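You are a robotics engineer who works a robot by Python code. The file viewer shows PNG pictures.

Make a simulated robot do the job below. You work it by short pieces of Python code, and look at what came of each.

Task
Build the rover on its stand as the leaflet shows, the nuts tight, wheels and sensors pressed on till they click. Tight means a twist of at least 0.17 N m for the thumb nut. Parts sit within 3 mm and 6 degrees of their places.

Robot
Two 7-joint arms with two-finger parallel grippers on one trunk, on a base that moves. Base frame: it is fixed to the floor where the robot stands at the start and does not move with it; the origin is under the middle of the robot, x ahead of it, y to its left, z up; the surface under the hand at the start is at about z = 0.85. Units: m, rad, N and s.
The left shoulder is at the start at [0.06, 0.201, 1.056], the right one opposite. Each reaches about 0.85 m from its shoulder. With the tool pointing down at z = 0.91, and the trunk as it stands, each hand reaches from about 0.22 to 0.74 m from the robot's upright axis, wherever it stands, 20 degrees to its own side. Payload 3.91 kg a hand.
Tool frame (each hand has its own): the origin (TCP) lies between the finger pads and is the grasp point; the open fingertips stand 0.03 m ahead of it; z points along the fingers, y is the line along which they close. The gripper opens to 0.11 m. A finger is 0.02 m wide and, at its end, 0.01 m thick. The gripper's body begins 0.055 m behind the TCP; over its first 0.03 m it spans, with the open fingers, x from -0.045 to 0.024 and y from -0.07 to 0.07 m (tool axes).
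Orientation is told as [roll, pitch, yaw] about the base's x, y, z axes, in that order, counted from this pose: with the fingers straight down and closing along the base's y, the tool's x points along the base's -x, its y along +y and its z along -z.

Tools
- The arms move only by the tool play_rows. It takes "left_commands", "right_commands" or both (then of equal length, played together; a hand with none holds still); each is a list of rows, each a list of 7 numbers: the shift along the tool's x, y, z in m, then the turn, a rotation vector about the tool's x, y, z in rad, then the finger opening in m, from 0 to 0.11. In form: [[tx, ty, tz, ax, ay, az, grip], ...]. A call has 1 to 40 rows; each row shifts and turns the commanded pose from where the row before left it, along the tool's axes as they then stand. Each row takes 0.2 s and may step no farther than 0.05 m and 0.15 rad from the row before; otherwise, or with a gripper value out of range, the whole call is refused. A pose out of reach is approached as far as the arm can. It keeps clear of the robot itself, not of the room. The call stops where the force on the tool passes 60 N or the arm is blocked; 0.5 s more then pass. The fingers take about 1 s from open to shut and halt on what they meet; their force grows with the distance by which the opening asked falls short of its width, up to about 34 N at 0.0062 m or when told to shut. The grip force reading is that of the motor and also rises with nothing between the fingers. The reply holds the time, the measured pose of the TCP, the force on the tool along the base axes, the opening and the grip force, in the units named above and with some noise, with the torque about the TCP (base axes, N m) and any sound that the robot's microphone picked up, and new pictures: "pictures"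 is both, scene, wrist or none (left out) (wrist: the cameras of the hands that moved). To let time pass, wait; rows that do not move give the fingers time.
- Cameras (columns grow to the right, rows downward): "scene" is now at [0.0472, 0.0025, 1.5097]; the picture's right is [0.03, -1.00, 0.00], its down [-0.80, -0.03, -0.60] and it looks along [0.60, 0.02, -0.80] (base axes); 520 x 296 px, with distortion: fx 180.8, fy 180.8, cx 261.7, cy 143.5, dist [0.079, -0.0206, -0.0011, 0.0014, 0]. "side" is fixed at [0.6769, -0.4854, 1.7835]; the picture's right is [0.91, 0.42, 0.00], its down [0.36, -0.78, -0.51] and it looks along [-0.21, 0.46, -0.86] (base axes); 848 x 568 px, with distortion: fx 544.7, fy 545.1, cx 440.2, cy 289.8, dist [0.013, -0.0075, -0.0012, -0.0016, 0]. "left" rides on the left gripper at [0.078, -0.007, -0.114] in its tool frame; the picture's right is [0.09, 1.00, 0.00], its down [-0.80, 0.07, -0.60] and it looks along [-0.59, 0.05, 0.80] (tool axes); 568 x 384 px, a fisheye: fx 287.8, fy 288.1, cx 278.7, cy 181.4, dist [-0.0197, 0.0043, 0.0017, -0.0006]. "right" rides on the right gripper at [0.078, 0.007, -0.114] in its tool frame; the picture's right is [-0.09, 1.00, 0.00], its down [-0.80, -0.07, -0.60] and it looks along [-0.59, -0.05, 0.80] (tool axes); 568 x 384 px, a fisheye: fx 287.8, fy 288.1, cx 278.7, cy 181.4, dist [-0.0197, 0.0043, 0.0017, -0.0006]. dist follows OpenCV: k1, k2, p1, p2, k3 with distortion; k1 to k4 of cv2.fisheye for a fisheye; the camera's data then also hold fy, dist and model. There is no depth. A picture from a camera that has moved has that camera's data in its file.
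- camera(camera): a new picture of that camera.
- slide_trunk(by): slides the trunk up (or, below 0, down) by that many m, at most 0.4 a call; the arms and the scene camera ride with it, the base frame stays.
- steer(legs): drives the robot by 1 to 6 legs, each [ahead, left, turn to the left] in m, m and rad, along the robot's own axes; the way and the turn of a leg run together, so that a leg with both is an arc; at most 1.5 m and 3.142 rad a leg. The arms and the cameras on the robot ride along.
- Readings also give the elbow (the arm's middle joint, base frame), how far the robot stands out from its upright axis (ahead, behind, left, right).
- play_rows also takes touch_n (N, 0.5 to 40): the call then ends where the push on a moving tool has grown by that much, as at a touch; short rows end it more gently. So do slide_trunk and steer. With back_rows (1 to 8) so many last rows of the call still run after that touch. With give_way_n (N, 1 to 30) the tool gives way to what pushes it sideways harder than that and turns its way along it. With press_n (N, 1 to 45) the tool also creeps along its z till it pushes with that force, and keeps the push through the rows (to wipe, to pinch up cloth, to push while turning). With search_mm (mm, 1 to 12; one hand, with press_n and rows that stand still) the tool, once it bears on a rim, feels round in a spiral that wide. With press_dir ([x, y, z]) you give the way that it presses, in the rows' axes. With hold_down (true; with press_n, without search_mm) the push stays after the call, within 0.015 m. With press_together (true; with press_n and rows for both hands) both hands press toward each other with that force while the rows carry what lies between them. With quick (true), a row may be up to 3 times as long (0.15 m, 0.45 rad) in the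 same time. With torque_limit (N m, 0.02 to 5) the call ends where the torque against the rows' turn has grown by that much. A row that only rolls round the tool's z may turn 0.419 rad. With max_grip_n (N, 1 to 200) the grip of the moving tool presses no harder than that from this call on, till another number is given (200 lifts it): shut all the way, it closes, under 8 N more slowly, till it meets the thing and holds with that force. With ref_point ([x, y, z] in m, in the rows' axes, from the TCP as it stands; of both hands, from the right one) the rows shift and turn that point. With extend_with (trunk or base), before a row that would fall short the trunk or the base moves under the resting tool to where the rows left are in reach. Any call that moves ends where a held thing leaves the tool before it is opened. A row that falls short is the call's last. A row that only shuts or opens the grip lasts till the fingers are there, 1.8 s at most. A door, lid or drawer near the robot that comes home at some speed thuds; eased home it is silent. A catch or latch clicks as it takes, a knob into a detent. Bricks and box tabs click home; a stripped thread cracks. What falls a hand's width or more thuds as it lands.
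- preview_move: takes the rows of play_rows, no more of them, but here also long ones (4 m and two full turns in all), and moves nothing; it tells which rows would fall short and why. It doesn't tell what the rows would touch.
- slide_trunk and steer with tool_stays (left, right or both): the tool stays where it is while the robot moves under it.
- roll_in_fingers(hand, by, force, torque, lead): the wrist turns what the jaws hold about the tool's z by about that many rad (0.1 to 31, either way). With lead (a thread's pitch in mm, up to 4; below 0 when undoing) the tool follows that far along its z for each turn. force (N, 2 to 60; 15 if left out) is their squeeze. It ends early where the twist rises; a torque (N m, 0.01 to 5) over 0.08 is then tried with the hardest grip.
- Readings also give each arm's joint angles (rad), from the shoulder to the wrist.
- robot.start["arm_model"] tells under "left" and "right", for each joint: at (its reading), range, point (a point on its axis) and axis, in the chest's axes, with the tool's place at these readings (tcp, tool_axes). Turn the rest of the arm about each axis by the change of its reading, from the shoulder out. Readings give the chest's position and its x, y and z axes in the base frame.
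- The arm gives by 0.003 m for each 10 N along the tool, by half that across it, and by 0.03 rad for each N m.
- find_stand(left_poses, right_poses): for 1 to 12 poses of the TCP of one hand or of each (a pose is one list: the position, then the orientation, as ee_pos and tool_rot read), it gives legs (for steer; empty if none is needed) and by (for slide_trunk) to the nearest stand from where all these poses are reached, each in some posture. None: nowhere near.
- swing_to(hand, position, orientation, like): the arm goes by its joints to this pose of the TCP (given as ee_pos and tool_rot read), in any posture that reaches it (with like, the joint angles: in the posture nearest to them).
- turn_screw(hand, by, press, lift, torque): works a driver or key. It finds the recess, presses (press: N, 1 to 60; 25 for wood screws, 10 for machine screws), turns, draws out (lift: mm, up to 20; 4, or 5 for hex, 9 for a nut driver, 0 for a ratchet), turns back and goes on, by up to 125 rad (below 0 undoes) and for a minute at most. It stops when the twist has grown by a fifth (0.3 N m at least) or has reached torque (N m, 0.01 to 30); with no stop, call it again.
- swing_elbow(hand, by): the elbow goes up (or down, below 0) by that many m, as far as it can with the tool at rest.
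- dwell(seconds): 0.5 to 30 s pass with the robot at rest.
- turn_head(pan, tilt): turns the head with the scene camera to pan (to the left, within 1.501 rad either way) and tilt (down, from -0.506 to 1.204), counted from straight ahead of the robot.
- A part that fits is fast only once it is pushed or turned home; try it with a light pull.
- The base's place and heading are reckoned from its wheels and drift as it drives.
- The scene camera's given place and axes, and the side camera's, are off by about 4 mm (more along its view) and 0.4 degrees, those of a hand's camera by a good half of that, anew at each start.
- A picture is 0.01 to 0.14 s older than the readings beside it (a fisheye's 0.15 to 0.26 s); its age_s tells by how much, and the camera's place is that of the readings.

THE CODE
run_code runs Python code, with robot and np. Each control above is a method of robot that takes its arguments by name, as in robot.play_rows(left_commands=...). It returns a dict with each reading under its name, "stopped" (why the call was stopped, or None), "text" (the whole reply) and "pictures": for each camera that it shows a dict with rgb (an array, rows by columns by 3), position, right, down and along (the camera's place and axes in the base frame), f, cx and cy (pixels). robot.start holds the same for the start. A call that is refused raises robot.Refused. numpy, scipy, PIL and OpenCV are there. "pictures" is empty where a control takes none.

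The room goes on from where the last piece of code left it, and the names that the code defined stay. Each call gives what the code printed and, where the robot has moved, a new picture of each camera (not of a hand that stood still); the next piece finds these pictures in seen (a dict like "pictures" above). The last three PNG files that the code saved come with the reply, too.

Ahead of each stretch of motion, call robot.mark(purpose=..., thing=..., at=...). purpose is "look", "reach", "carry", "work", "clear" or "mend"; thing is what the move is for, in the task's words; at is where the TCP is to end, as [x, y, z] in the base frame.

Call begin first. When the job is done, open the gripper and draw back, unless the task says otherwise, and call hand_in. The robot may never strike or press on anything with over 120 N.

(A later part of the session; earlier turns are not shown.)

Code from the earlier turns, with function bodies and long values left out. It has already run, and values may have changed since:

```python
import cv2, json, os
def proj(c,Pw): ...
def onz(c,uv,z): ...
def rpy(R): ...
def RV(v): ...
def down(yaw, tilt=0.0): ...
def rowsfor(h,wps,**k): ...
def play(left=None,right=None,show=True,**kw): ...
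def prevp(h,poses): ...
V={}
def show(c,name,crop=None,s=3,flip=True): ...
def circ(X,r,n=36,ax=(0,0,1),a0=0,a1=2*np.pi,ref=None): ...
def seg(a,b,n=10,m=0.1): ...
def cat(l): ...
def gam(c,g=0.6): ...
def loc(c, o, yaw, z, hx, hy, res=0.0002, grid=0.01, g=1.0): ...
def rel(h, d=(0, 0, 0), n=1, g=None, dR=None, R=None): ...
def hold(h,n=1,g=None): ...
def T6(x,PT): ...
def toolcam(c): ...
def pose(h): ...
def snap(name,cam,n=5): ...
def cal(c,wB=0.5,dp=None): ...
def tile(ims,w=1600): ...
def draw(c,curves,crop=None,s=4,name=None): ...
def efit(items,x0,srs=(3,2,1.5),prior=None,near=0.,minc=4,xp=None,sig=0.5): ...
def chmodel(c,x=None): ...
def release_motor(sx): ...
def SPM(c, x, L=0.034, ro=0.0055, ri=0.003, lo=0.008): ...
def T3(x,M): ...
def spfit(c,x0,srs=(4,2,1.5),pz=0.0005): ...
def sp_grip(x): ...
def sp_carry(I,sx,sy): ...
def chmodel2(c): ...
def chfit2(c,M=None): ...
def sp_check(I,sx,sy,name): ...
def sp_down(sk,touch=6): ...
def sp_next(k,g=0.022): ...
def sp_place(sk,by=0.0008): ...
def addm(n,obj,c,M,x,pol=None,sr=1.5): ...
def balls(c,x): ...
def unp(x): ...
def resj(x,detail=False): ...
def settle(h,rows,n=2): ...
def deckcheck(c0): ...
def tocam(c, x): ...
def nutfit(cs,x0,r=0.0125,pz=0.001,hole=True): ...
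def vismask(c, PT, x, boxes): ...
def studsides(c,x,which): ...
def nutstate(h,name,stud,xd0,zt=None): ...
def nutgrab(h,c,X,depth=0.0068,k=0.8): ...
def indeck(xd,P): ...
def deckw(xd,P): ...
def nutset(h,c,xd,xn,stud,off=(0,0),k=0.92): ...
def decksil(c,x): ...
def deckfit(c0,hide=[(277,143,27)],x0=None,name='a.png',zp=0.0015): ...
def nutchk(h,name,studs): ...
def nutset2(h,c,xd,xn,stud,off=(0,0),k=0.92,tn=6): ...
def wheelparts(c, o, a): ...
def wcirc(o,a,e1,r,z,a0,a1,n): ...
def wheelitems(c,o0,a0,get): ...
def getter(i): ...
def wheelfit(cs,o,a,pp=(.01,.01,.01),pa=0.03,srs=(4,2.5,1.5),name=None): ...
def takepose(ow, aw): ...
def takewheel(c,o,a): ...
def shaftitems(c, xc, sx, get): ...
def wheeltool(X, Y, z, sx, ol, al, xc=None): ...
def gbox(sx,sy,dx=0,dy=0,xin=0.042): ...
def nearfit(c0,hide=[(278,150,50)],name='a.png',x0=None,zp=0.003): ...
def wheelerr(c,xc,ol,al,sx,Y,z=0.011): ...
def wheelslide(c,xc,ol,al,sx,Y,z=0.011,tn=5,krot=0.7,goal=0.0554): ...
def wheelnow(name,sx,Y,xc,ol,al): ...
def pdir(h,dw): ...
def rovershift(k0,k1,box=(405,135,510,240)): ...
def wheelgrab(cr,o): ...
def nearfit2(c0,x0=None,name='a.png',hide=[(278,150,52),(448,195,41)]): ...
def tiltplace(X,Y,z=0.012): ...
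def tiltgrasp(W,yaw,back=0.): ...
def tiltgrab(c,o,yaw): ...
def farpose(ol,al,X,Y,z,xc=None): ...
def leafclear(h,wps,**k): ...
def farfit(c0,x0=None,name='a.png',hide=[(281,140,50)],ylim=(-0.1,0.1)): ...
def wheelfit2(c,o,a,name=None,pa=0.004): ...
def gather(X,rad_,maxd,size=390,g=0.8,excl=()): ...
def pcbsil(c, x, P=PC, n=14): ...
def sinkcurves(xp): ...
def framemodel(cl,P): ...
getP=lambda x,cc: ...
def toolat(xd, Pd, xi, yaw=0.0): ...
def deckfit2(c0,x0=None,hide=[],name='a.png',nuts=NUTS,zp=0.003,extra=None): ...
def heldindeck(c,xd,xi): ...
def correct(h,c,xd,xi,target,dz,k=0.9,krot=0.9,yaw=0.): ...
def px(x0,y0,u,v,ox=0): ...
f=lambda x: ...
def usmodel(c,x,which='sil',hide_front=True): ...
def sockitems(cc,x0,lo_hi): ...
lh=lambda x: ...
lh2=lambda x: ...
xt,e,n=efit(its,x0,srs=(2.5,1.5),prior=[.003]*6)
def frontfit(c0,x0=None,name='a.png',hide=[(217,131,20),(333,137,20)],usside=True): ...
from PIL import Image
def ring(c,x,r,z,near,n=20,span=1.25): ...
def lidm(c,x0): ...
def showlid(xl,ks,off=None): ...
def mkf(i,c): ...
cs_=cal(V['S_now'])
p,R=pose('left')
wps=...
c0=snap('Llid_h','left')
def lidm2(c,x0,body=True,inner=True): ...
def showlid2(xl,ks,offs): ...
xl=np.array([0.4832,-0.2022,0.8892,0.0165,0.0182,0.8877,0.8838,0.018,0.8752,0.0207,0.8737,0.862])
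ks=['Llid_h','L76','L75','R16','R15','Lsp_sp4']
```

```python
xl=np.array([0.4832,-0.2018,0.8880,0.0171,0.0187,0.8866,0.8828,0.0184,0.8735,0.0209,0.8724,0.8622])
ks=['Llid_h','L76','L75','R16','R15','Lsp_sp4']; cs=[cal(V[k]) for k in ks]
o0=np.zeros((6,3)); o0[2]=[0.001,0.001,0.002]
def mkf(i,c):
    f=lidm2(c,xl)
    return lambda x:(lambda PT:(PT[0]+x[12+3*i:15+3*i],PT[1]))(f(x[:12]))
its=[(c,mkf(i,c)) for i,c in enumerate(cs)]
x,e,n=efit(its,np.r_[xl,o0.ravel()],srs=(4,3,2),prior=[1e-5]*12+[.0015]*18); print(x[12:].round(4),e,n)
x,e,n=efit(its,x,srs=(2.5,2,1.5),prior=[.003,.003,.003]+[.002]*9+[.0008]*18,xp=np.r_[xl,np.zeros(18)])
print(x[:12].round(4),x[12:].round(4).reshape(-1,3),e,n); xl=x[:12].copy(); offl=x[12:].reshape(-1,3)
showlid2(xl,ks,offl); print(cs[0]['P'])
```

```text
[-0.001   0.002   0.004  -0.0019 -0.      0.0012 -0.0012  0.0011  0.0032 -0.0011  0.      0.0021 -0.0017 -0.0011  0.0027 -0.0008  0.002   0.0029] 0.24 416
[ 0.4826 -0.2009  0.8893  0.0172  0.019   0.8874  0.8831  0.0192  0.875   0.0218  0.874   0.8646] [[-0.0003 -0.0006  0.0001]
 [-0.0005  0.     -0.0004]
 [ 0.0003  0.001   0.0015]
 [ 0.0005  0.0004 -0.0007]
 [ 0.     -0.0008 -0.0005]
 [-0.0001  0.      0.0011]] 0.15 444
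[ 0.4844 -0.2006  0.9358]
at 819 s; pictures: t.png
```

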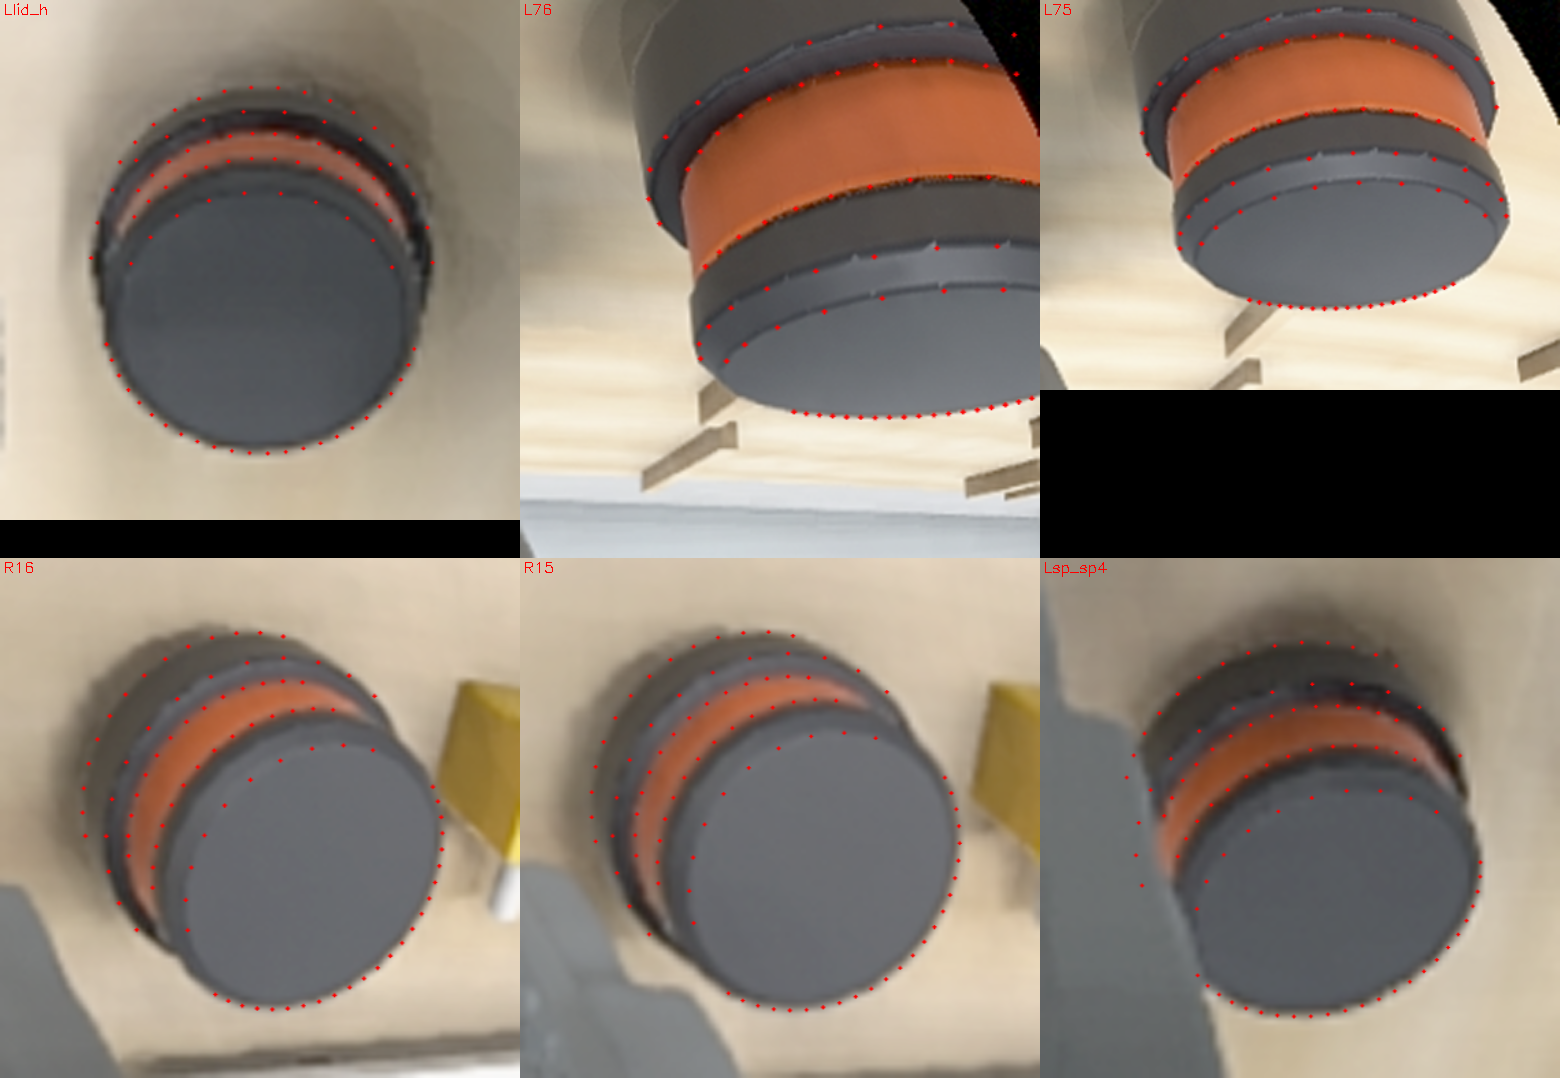

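```python
robot.mark(purpose='reach',thing='lidar',at=[0.4823,-0.2015,0.8925])
P0=cs[0]['P']; tgt=np.array([0.4823,-0.2015,0.8925]); p,R=pose('left'); d=tgt-P0
wps=[dict(p=p+[d[0],d[1],-0.015],v=0.1,g=0.056),dict(p=p+d,v=0.07)]
r=play(left=settle('left',rowsfor('left',wps),2),max_grip_n=200)
c0=snap('Llid_d','left'); c=cal(c0)
def lidpos(c,x0,name='a.png',prior=[.003,.003,.002]):
    f=lidm2(c,x0); PT=f(x0)
    g=lambda o:(PT[0]+o,PT[1])
    o,e,n=efit([(c,g)],np.zeros(3),srs=(4,2.5,1.5),prior=prior); print('lidar',x0[:3]+o,e,n)
    if name: draw(gam(c,0.6),[g(o)],(210,80,350,210),7,name)
    return x0[:3]+o
print(lidpos(c,xl)-c['P'])
```

```text
t 820.3 stopped: None
  l p [0.4811, -0.2026, 0.8914] rot [-0.003, -0.001, -1.556] F [-0.4, 0.0, -0.4] M [0.03, 0.04, 0.02] w 0.0558 gf 0.0
  > left_mean force: [0.3, -0.07, 0.34]
  > right_mean force: [-0.35, 0.25, -0.02]
  > left joints allow a turn about the tool's z of: [2.618, -4.014]
lidar [ 0.4827 -0.2007  0.8893] 0.15 89
[ 0.0018  0.0015 -0.0025]
at 820 s; pictures: scene, left, side, a.png
```

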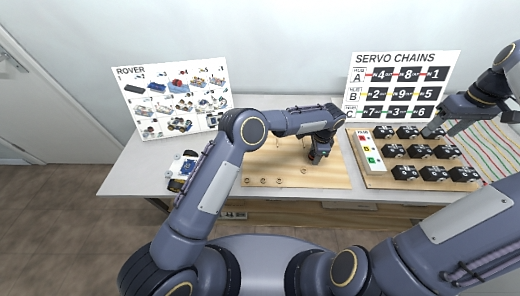

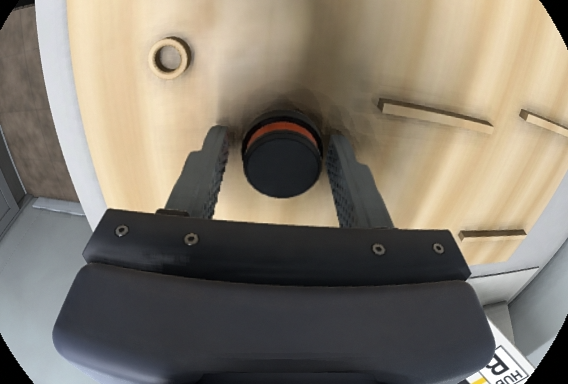

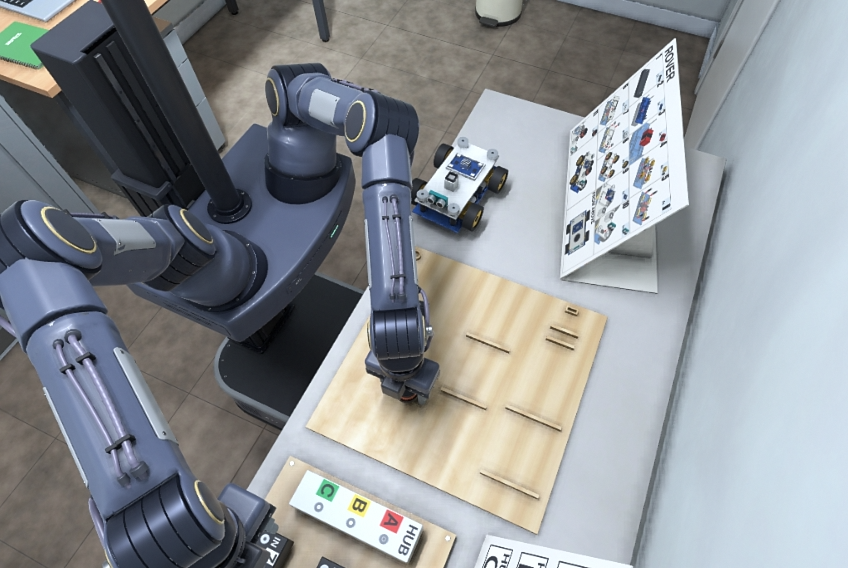

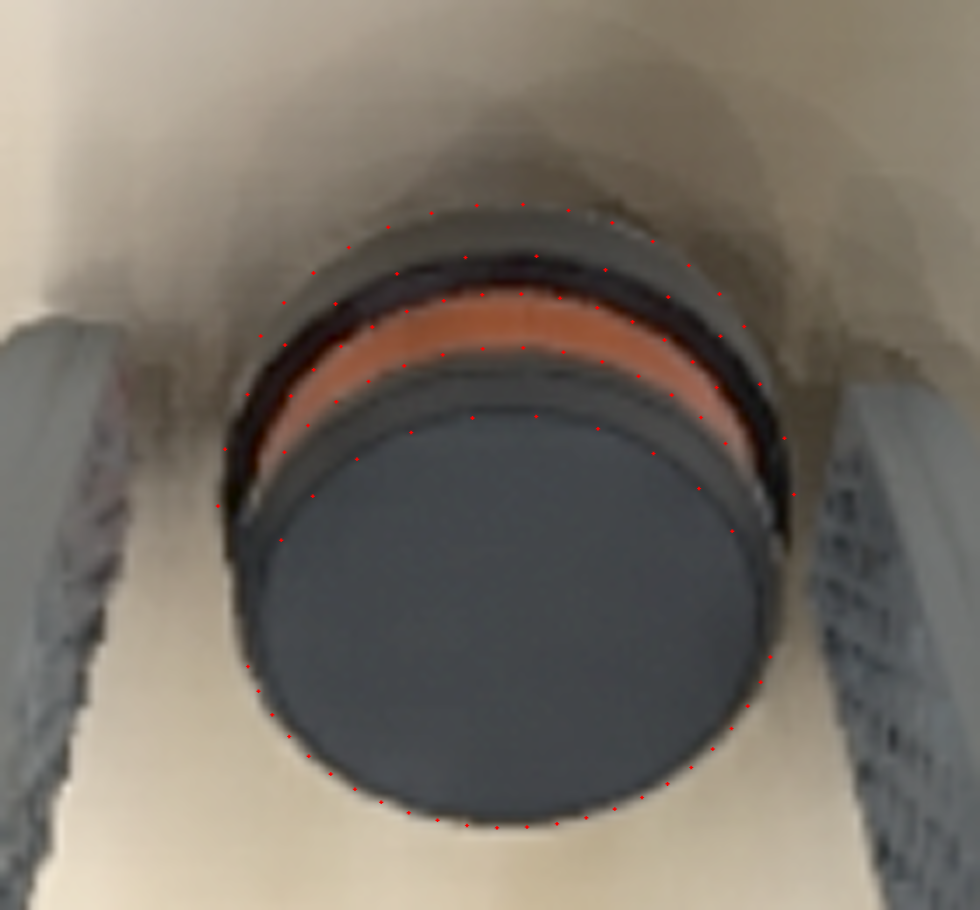

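```python
r=play(left=rel('left',[0.0013,0.0010,0],1)+hold('left',1)+hold('left',3,g=0.0))
c0=snap('Llid_g','left'); c=cal(c0); print(lidpos(c,xl)-c['P'])
```

```text
t 822.2 stopped: None
  l p [0.4833, -0.2014, 0.8935] rot [-0.003, 0.004, -1.556] F [-0.1, -0.1, -0.1] M [-0.02, 0.02, 0.01] w 0.0424 gf 34.0
  > left_mean force: [-0.14, 0.2, 0.24]
  > right_mean force: [0.11, -0.01, -0.07]
  > left joints allow a turn about the tool's z of: [2.618, -4.014]
lidar [ 0.4834 -0.2004  0.8906] 0.2 81
[-0.      0.0004 -0.0032]
at 822 s; pictures: scene, left, side, a.png
```

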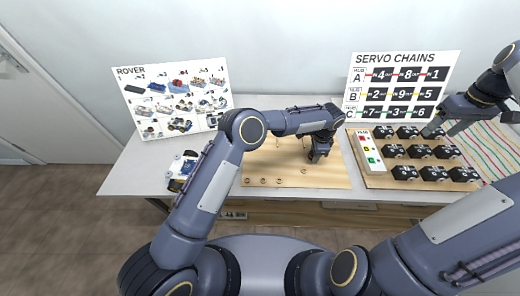

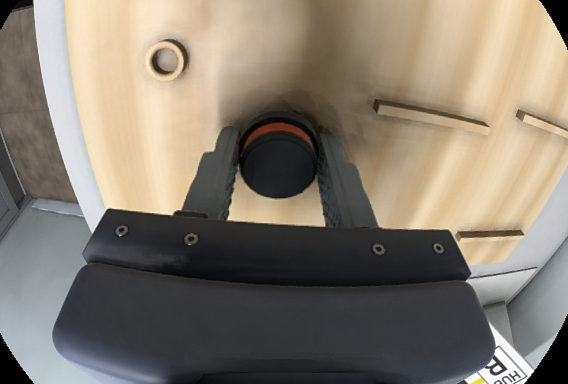

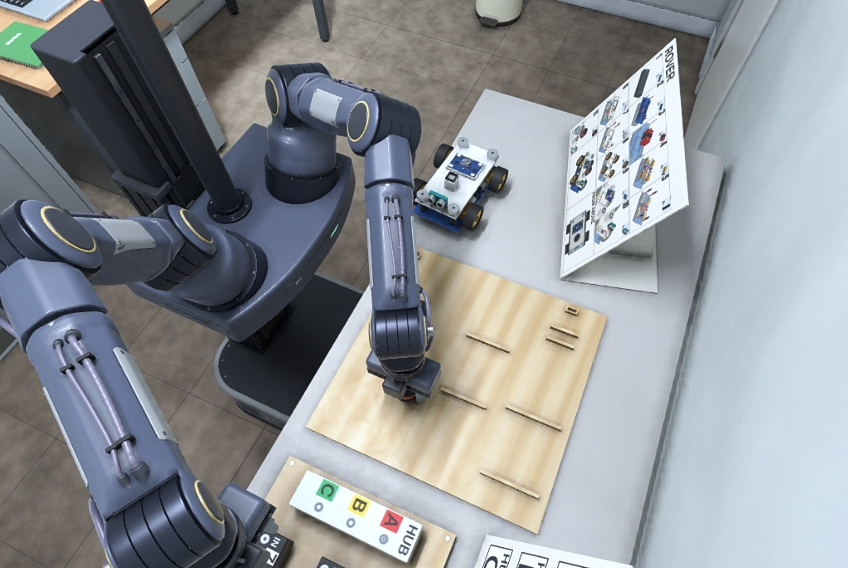

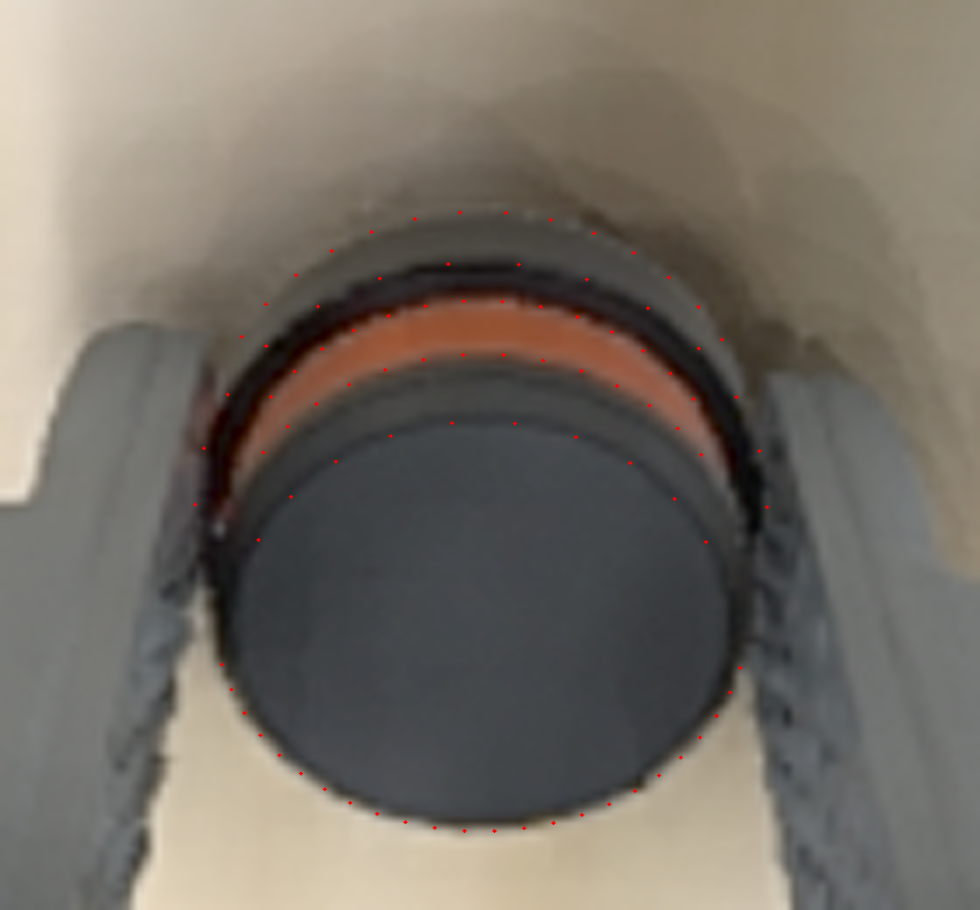

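```python
Rg=c['R'].copy(); Pg=c['P'].copy()
robot.mark(purpose='carry',thing='lidar',at=[0.4833,-0.2014,1.005])
p,R=pose('left')
r=play(left=settle('left',rowsfor('left',[dict(p=p+[0,0,0.015],v=0.05),dict(p=[p[0],p[1],1.005],v=0.18)]),2))
c0=snap('Llid_up','left',9); show(gam(c0,0.8),'z.png',(210,40,350,210),6)
```

```text
t 824.2 stopped: None
  l p [0.4819, -0.2019, 1.004] rot [-0.003, 0.004, -1.556] F [-0.2, -0.7, -0.5] M [-0.01, 0.01, 0.02] w 0.0424 gf 34.4
  > left_mean force: [-0.06, -0.08, -0.42]
  > right_mean force: [-0.43, 0.34, 0.4]
  > left joints allow a turn about the tool's z of: [2.443, -3.84]
at 824 s; pictures: scene, left, side, z.png
```

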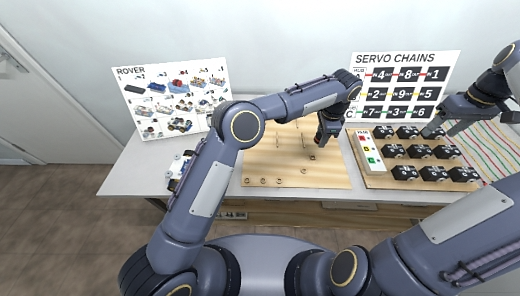

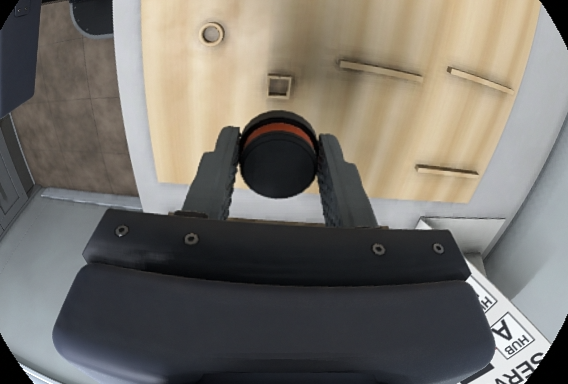

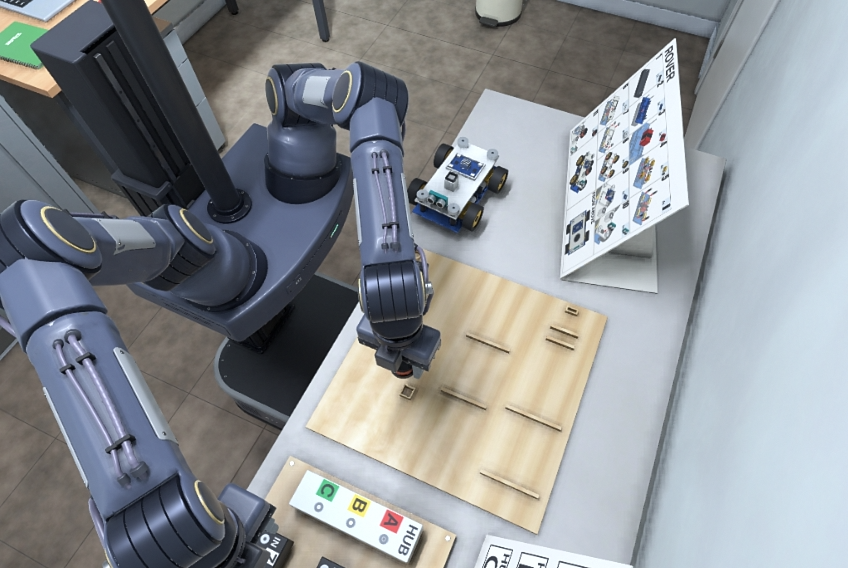

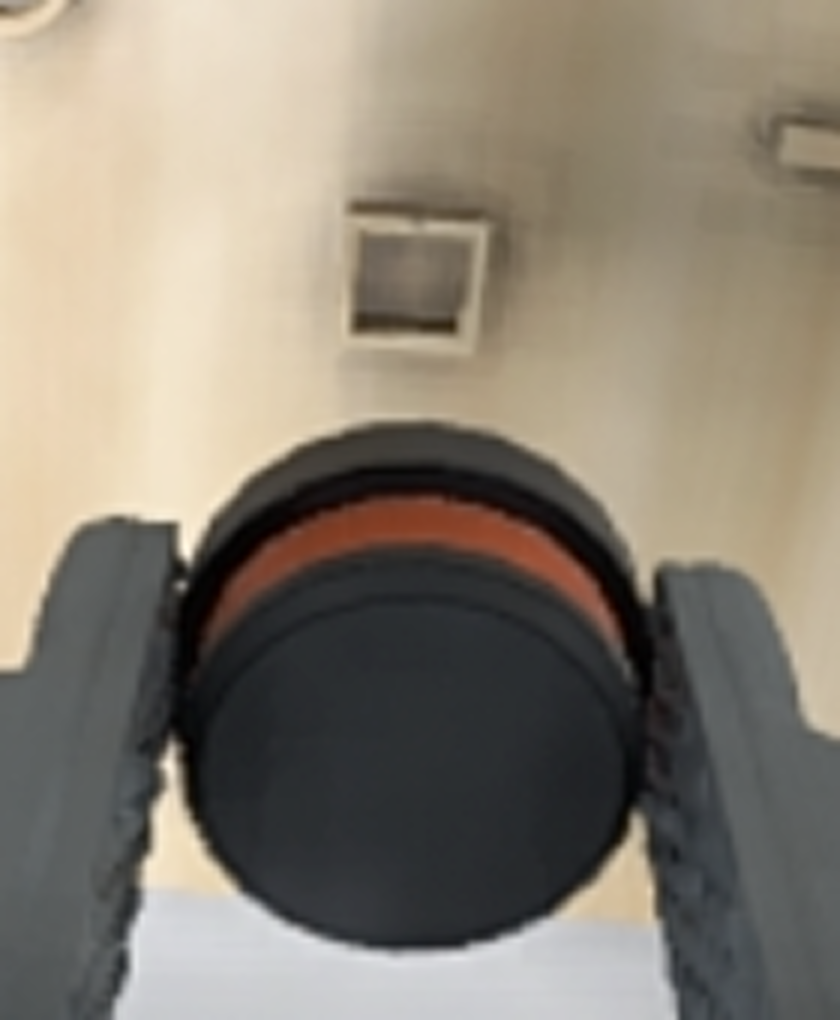

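```python
c=cal(c0)
im=loc(c,[0.4826,-0.2012],0.014,0.862,0.02,0.02,res=0.00005,grid=0.005)
ims=[im]
for k,o in (('L76',offl[1]),('L75',offl[2])):
    cc=cal(V[k]); 
    # unwrap cap chamfer: angle vs. s
    an=np.radians(np.linspace(130,290,1600)); ss=np.linspace(-0.5,1.5,90)
    Pp=np.stack([xl[0]+o[0]+(xl[4]+(xl[3]-xl[4])*ss[:,None])*np.cos(an),xl[1]+o[1]+(xl[4]+(xl[3]-xl[4])*ss[:,None])*np.sin(an),xl[5]+o[2]+(xl[2]-xl[5])*ss[:,None]+0*an],-1)
    uv=proj(cc,Pp.reshape(-1,3)).reshape(90,1600,2).astype(np.float32)
    u=cv2.remap(gam(cc,0.6)['rgb'],uv[...,0],uv[...,1],cv2.INTER_CUBIC).copy()
    u=np.pad(u,((0,20),(0,0),(0,0)))
    for a in range(135,290,15): cv2.line(u,((a-130)*10,85),((a-130)*10,110),(255,0,0),1); cv2.putText(u,str(a),((a-130)*10+2,105),0,0.4,(255,255,0),1)
    ims.append(u)
Image.fromarray(tile(ims)).save('t.png')
```

```text
at 824 s; pictures: t.png
```

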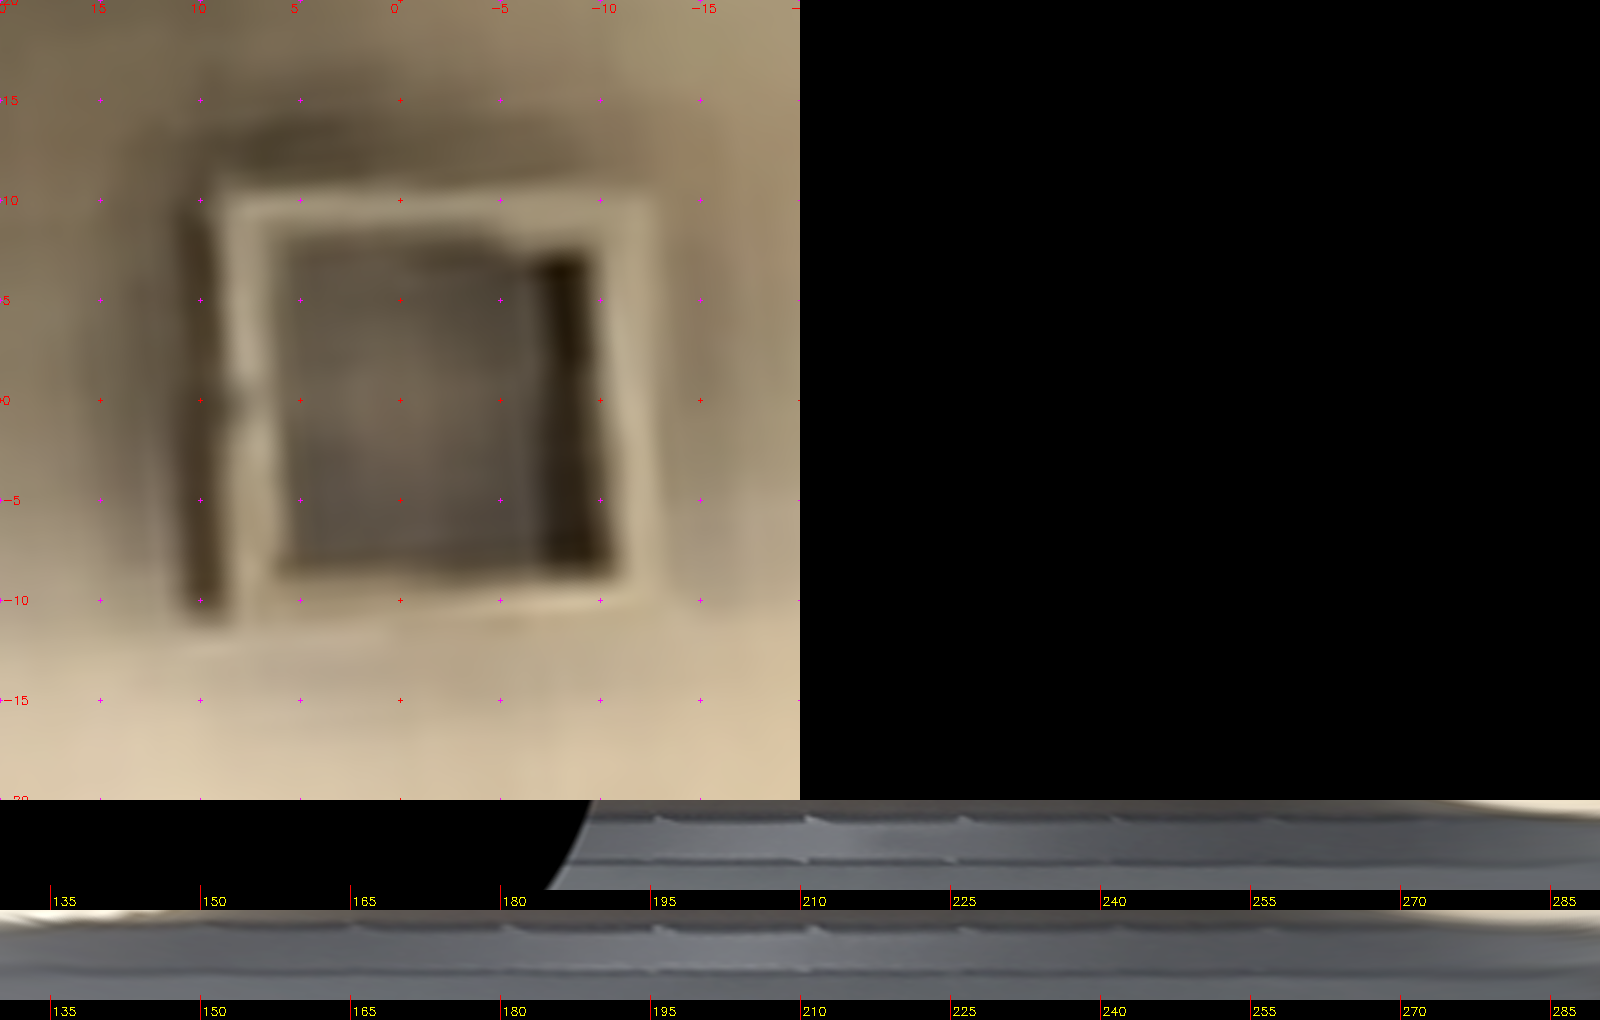

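```python
from scipy.ndimage import map_coordinates
def facets(k):
    c0=V[k]; c=toolcam(c0)
    x0=xl.copy(); dz=-0.003-xl[2]; x0[[2,5,6,8,10,11]]+=dz; x0[:2]=0
    if k=='Llid_d': x0[:2]=[-0.0015,0.0018]
    ctr=lidpos(c,x0,name='a.png' if k=='Llid_up' else None); o=ctr-x0[:3]
    an=np.radians(np.arange(-60,60,0.5)); rr=np.linspace(-0.002,0.002,81)
    Pp=np.stack([ctr[0]+(x0[4]+rr[:,None])*np.cos(an),ctr[1]+(x0[4]+rr[:,None])*np.sin(an),x0[5]+o[2]+0*rr[:,None]*an],-1)
    uv=proj(c,Pp.reshape(-1,3)); g=c0['rgb'].astype(float).mean(2)
    I=map_coordinates(g,[uv[:,1],uv[:,0]],order=3).reshape(81,-1)
    lo=I[:10].mean(0); hi=I[-10:].mean(0); e=-(((I-lo)/(hi-lo)).sum(0)-40.5)*0.05
    A=np.stack([np.ones_like(an),an,an**2,an**3,np.cos(24*an),np.sin(24*an)],1); b=np.linalg.lstsq(A,e,rcond=None)[0]
    print(k,'amp mm',np.hypot(b[4],b[5]).round(3),'vertex deg',np.degrees(np.arctan2(b[5],b[4])/24).round(2),'rms',(e-A@b).std().round(3))
    return ctr
for k in ['Llid_d','Llid_g','Llid_up']: ctr=facets(k)
```

```text
lidar [-0.0014  0.0018 -0.0026] 0.16 89
Llid_d amp mm 0.059 vertex deg 0.11 rms 0.072
lidar [-0.0005 -0.     -0.0031] 0.19 80
Llid_g amp mm 0.084 vertex deg 0.01 rms 0.098
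lidar [-0.0005 -0.     -0.0031] 0.15 82
Llid_up amp mm 0.073 vertex deg 0.11 rms 0.07
at 824 s; pictures: a.png
```

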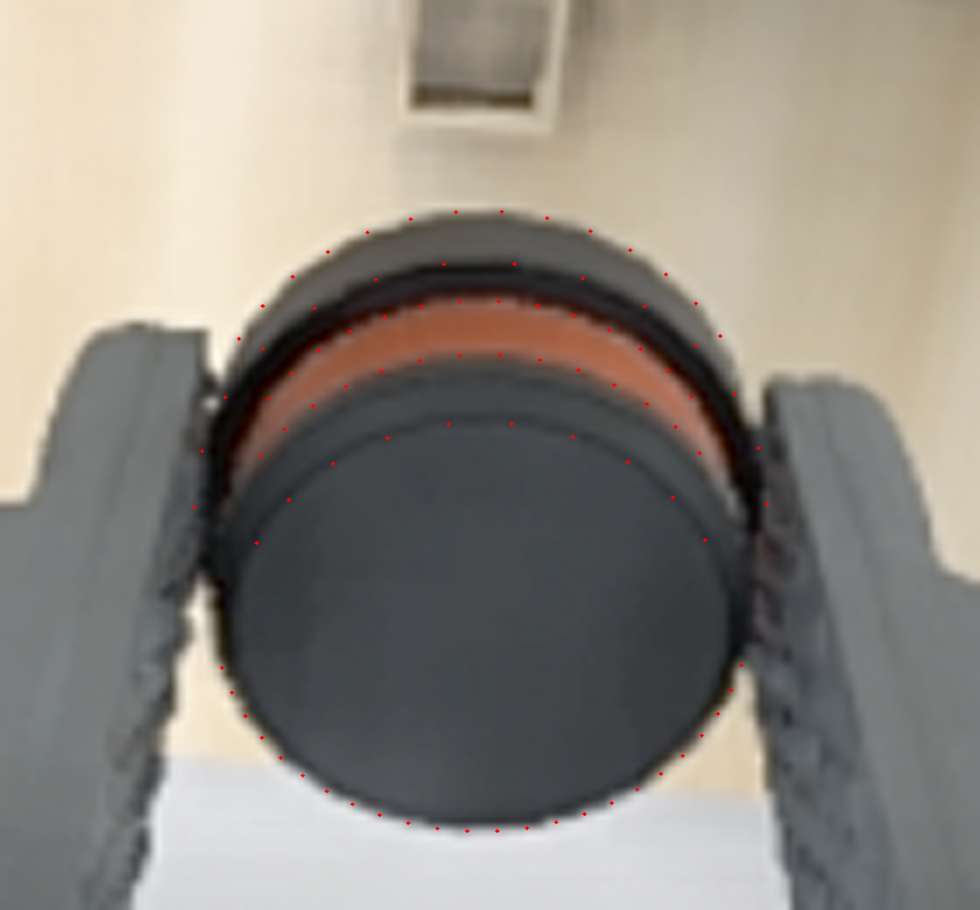

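```python
xlP=np.array([-0.0005,0,-0.036,0,0,np.pi/2+0.002])
xd=np.array([0.3807,0.2500,0.9150,-0.002,0,-0.0875])
pt,Rt_=toolat(xd,[0,-0.0303,0.033+0.034],xlP); print(pt,rpy(Rt_))
robot.mark(purpose='carry',thing='lidar',at=[float(pt[0]),float(pt[1]),0.978])
wps=[dict(p=pt+[0.012,-0.05,0.002],R=Rt_),dict(p=pt,v=0.12)]
print(leafclear('left',wps))
r=play(left=settle('left',rowsfor('left',wps),3))
c0=snap('Llid_t','left',7); show(gam(c0,0.7),'z.png',(170,0,400,210),5)
```

```text
[0.378  0.2195 1.0181] [ 0.0001 -0.002  -1.6603]
0.24543810761815496
t 827.9 stopped: None
  l p [0.3784, 0.221, 1.0159] rot [0.003, -0.004, -1.661] F [-0.3, 0.6, -0.8] M [-0.01, 0.06, 0.01] w 0.0424 gf 33.3
  > left_mean force: [-0.06, -0.24, -0.37]
  > right_mean force: [-0.26, 0.12, -0.17]
  > left joints allow a turn about the tool's z of: [1.745, -4.363]
at 828 s; pictures: scene, left, side, z.png
```

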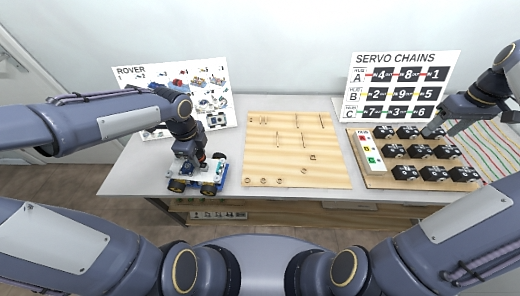

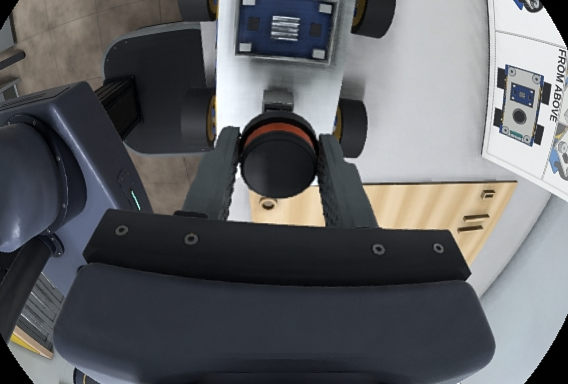

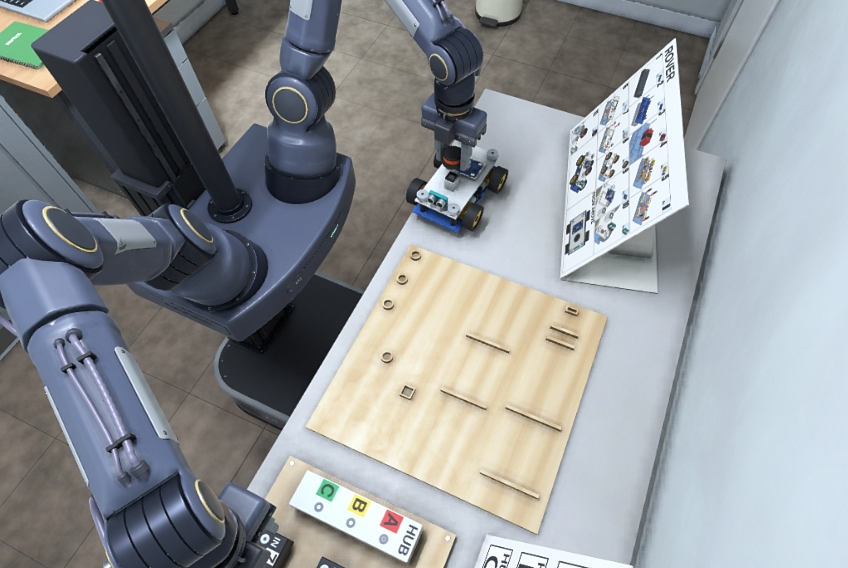

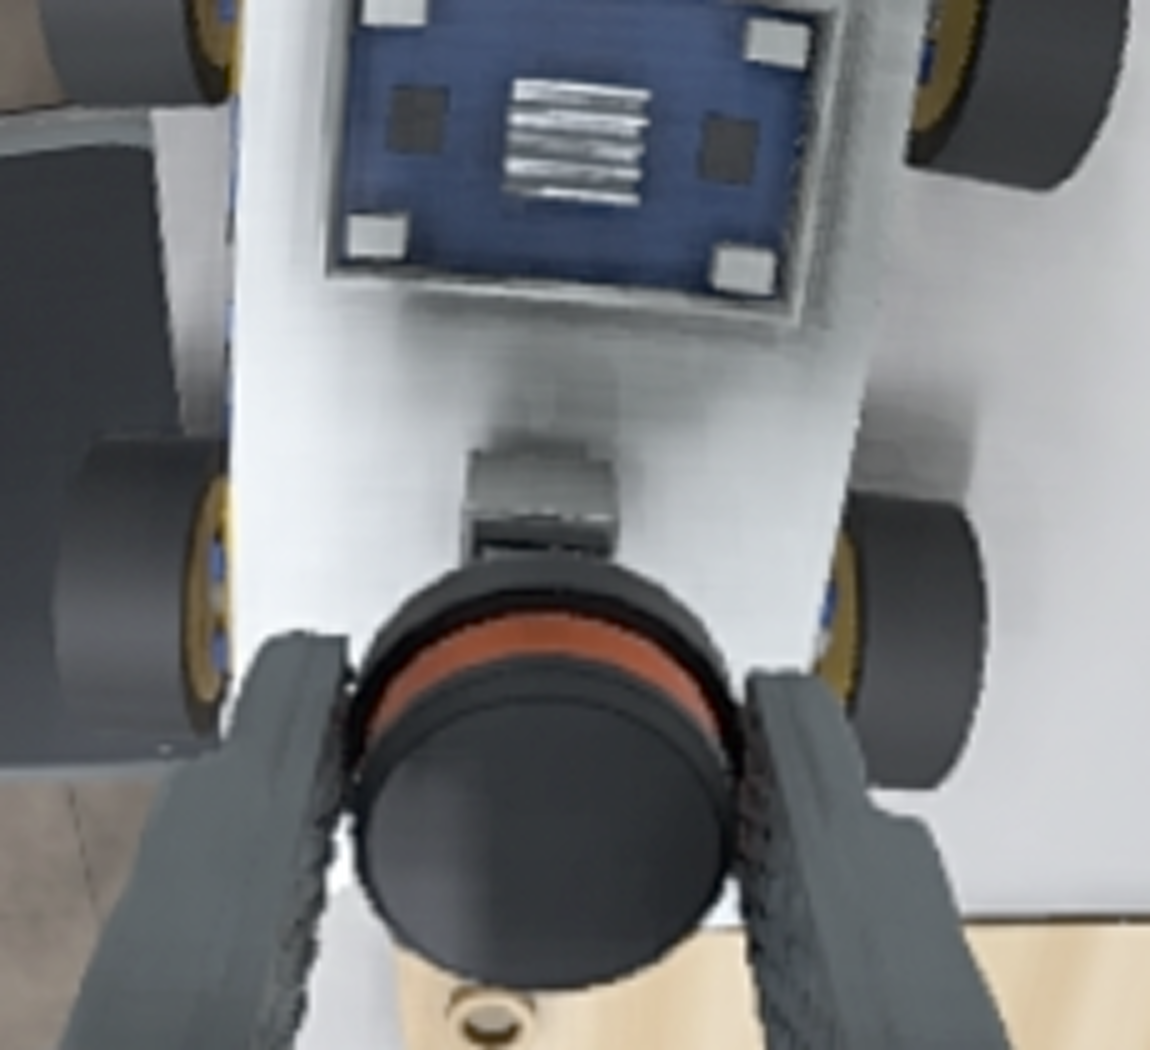

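```python
def towerfit(c0,x0,sock=True,extra=None,name='a.png',ymin=-0.03):
    c=cal(c0); x=np.array(x0); xp=x.copy(); pr=[.01,.01,.002,.002,.002,.006]
    SD=cat([seg([s*0.048,ymin,0],[s*0.048,0.05,0],30,0.01) for s in(-1,1)])
    SD=vismask(c,SD,x,[(228,140,18),(330,148,18)])
    uv=proj(c,T6(x,SD)[0]); ok=uv[:,1]>3; SD=(SD[0][ok],SD[1][ok])
    y1=xt[1]+xt[3]
    TS=cat([seg([-xt[2],y1,xt[5]],[xt[2],y1,xt[5]],12,0.1)]+[seg([s*xt[2],y1,xt[5]],[s*xt[2],y1,xt[4]],4,0.2) for s in(-1,1)])
    its=[(c,lambda x:T6(x,SD),'lum')]
    if sock: its.append((c,lambda x:T6(x,TS),'lum'))
    if extra is not None: its.append((c,lambda x:T6(x,extra),'lum'))
    x,e,n=efit(its,x,srs=(4,2,1.2),prior=pr,minc=3); print('deck',x,e,n)
    if name: draw(gam(c,0.6),[i[1](x) for i in its],(195,0,365,135),8,name)
    return c,x
c,xd1=towerfit(c0,xd); print(heldindeck(c,xd1,xlP))
cd=tocam(c,xd1)
im=loc(cd,[0,0.02],0,0.0025,0.04,0.04,res=0.0001,grid=0.005,g=0.7); Image.fromarray(im).save('t.png')
```

```text
deck [ 0.3804  0.25    0.9154 -0.0022 -0.0003 -0.0902] 0.21 67
(array([ 0.0007, -0.0285,  0.0638]), array([-0.0019, -0.0024,  0.0023]))
at 828 s; pictures: a.png, t.png
```

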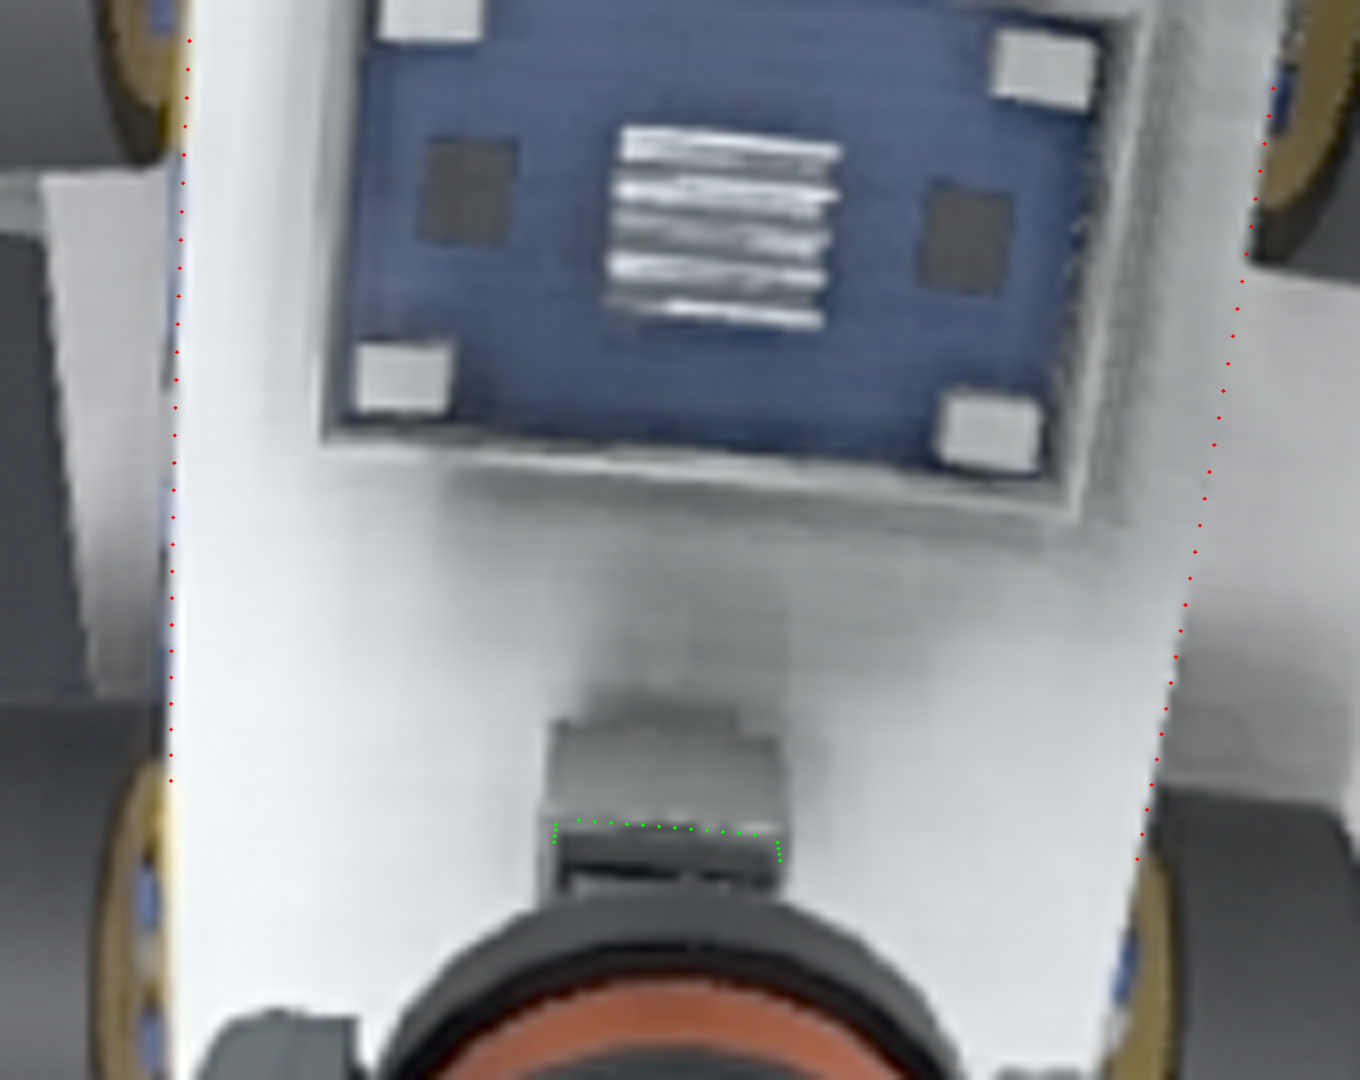

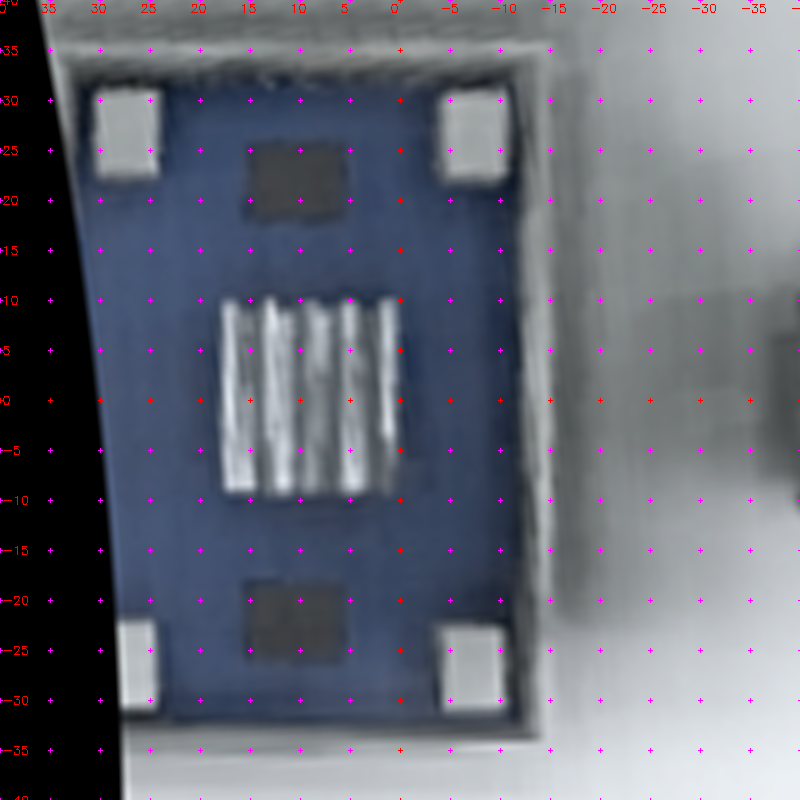

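```python
def rectm(cx,cy,hx,hy,z,n=5):
    return cat([seg([cx-hx,cy-hy,z],[cx+hx,cy-hy,z],n,0.2),seg([cx-hx,cy+hy,z],[cx+hx,cy+hy,z],n,0.2),seg([cx-hx,cy-hy,z],[cx-hx,cy+hy,z],n,0.2),seg([cx+hx,cy-hy,z],[cx+hx,cy+hy,z],n,0.2)])
refs=[]
for s in (-1,1):
    x,e,n=efit([(cd,lambda x:rectm(*x,0.006),'lum')],[s*0.026,0.0133,0.0042,0.003],srs=(3,2,1.2),prior=[.002]*4); print(x,e,n); refs.append(rectm(*x,0.006))
REF=cat(refs)
robot.mark(purpose='carry',thing='lidar',at=[0.3778,0.2195,0.989])
rows,err=correct('left',c,xd1,xlP,[0,-0.0302,0],-0.026,k=0.9)
Rd=RV(xd1[3:]); rows=rel('left',Rd@[-err[0]*0.9,-err[1]*0.9,-0.026],4)
r=play(left=settle('left',rows,3))
c0=snap('Llid_t2','left',7); c,xd2=towerfit(c0,xd1,sock=False,extra=REF); print(heldindeck(c,xd2,xlP))
```

```text
[-0.0264  0.0134  0.004   0.0029] 0.05 20
[0.026  0.0132 0.0042 0.0032] 0.09 20
err [0.0006 0.0017 0.0638] w [ 0.0017  0.0022 -0.0021]
t 829.4 stopped: None
  l p [0.3783, 0.2188, 0.9893] rot [0.003, -0.004, -1.661] F [0.2, 0.3, -0.5] M [0.04, 0.03, -0.02] w 0.0424 gf 33.5
  > left_mean force: [0.08, 0.24, -0.21]
  > right_mean force: [-0.14, -0.16, -0.12]
  > left joints allow a turn about the tool's z of: [2.443, -4.363]
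deck [ 0.3807  0.2505  0.9154 -0.0024  0.0001 -0.0892] 0.18 96
(array([-0.    , -0.0313,  0.0379]), array([-0.001 , -0.0028,  0.0013]))
at 829 s; pictures: scene, left, side, a.png
```

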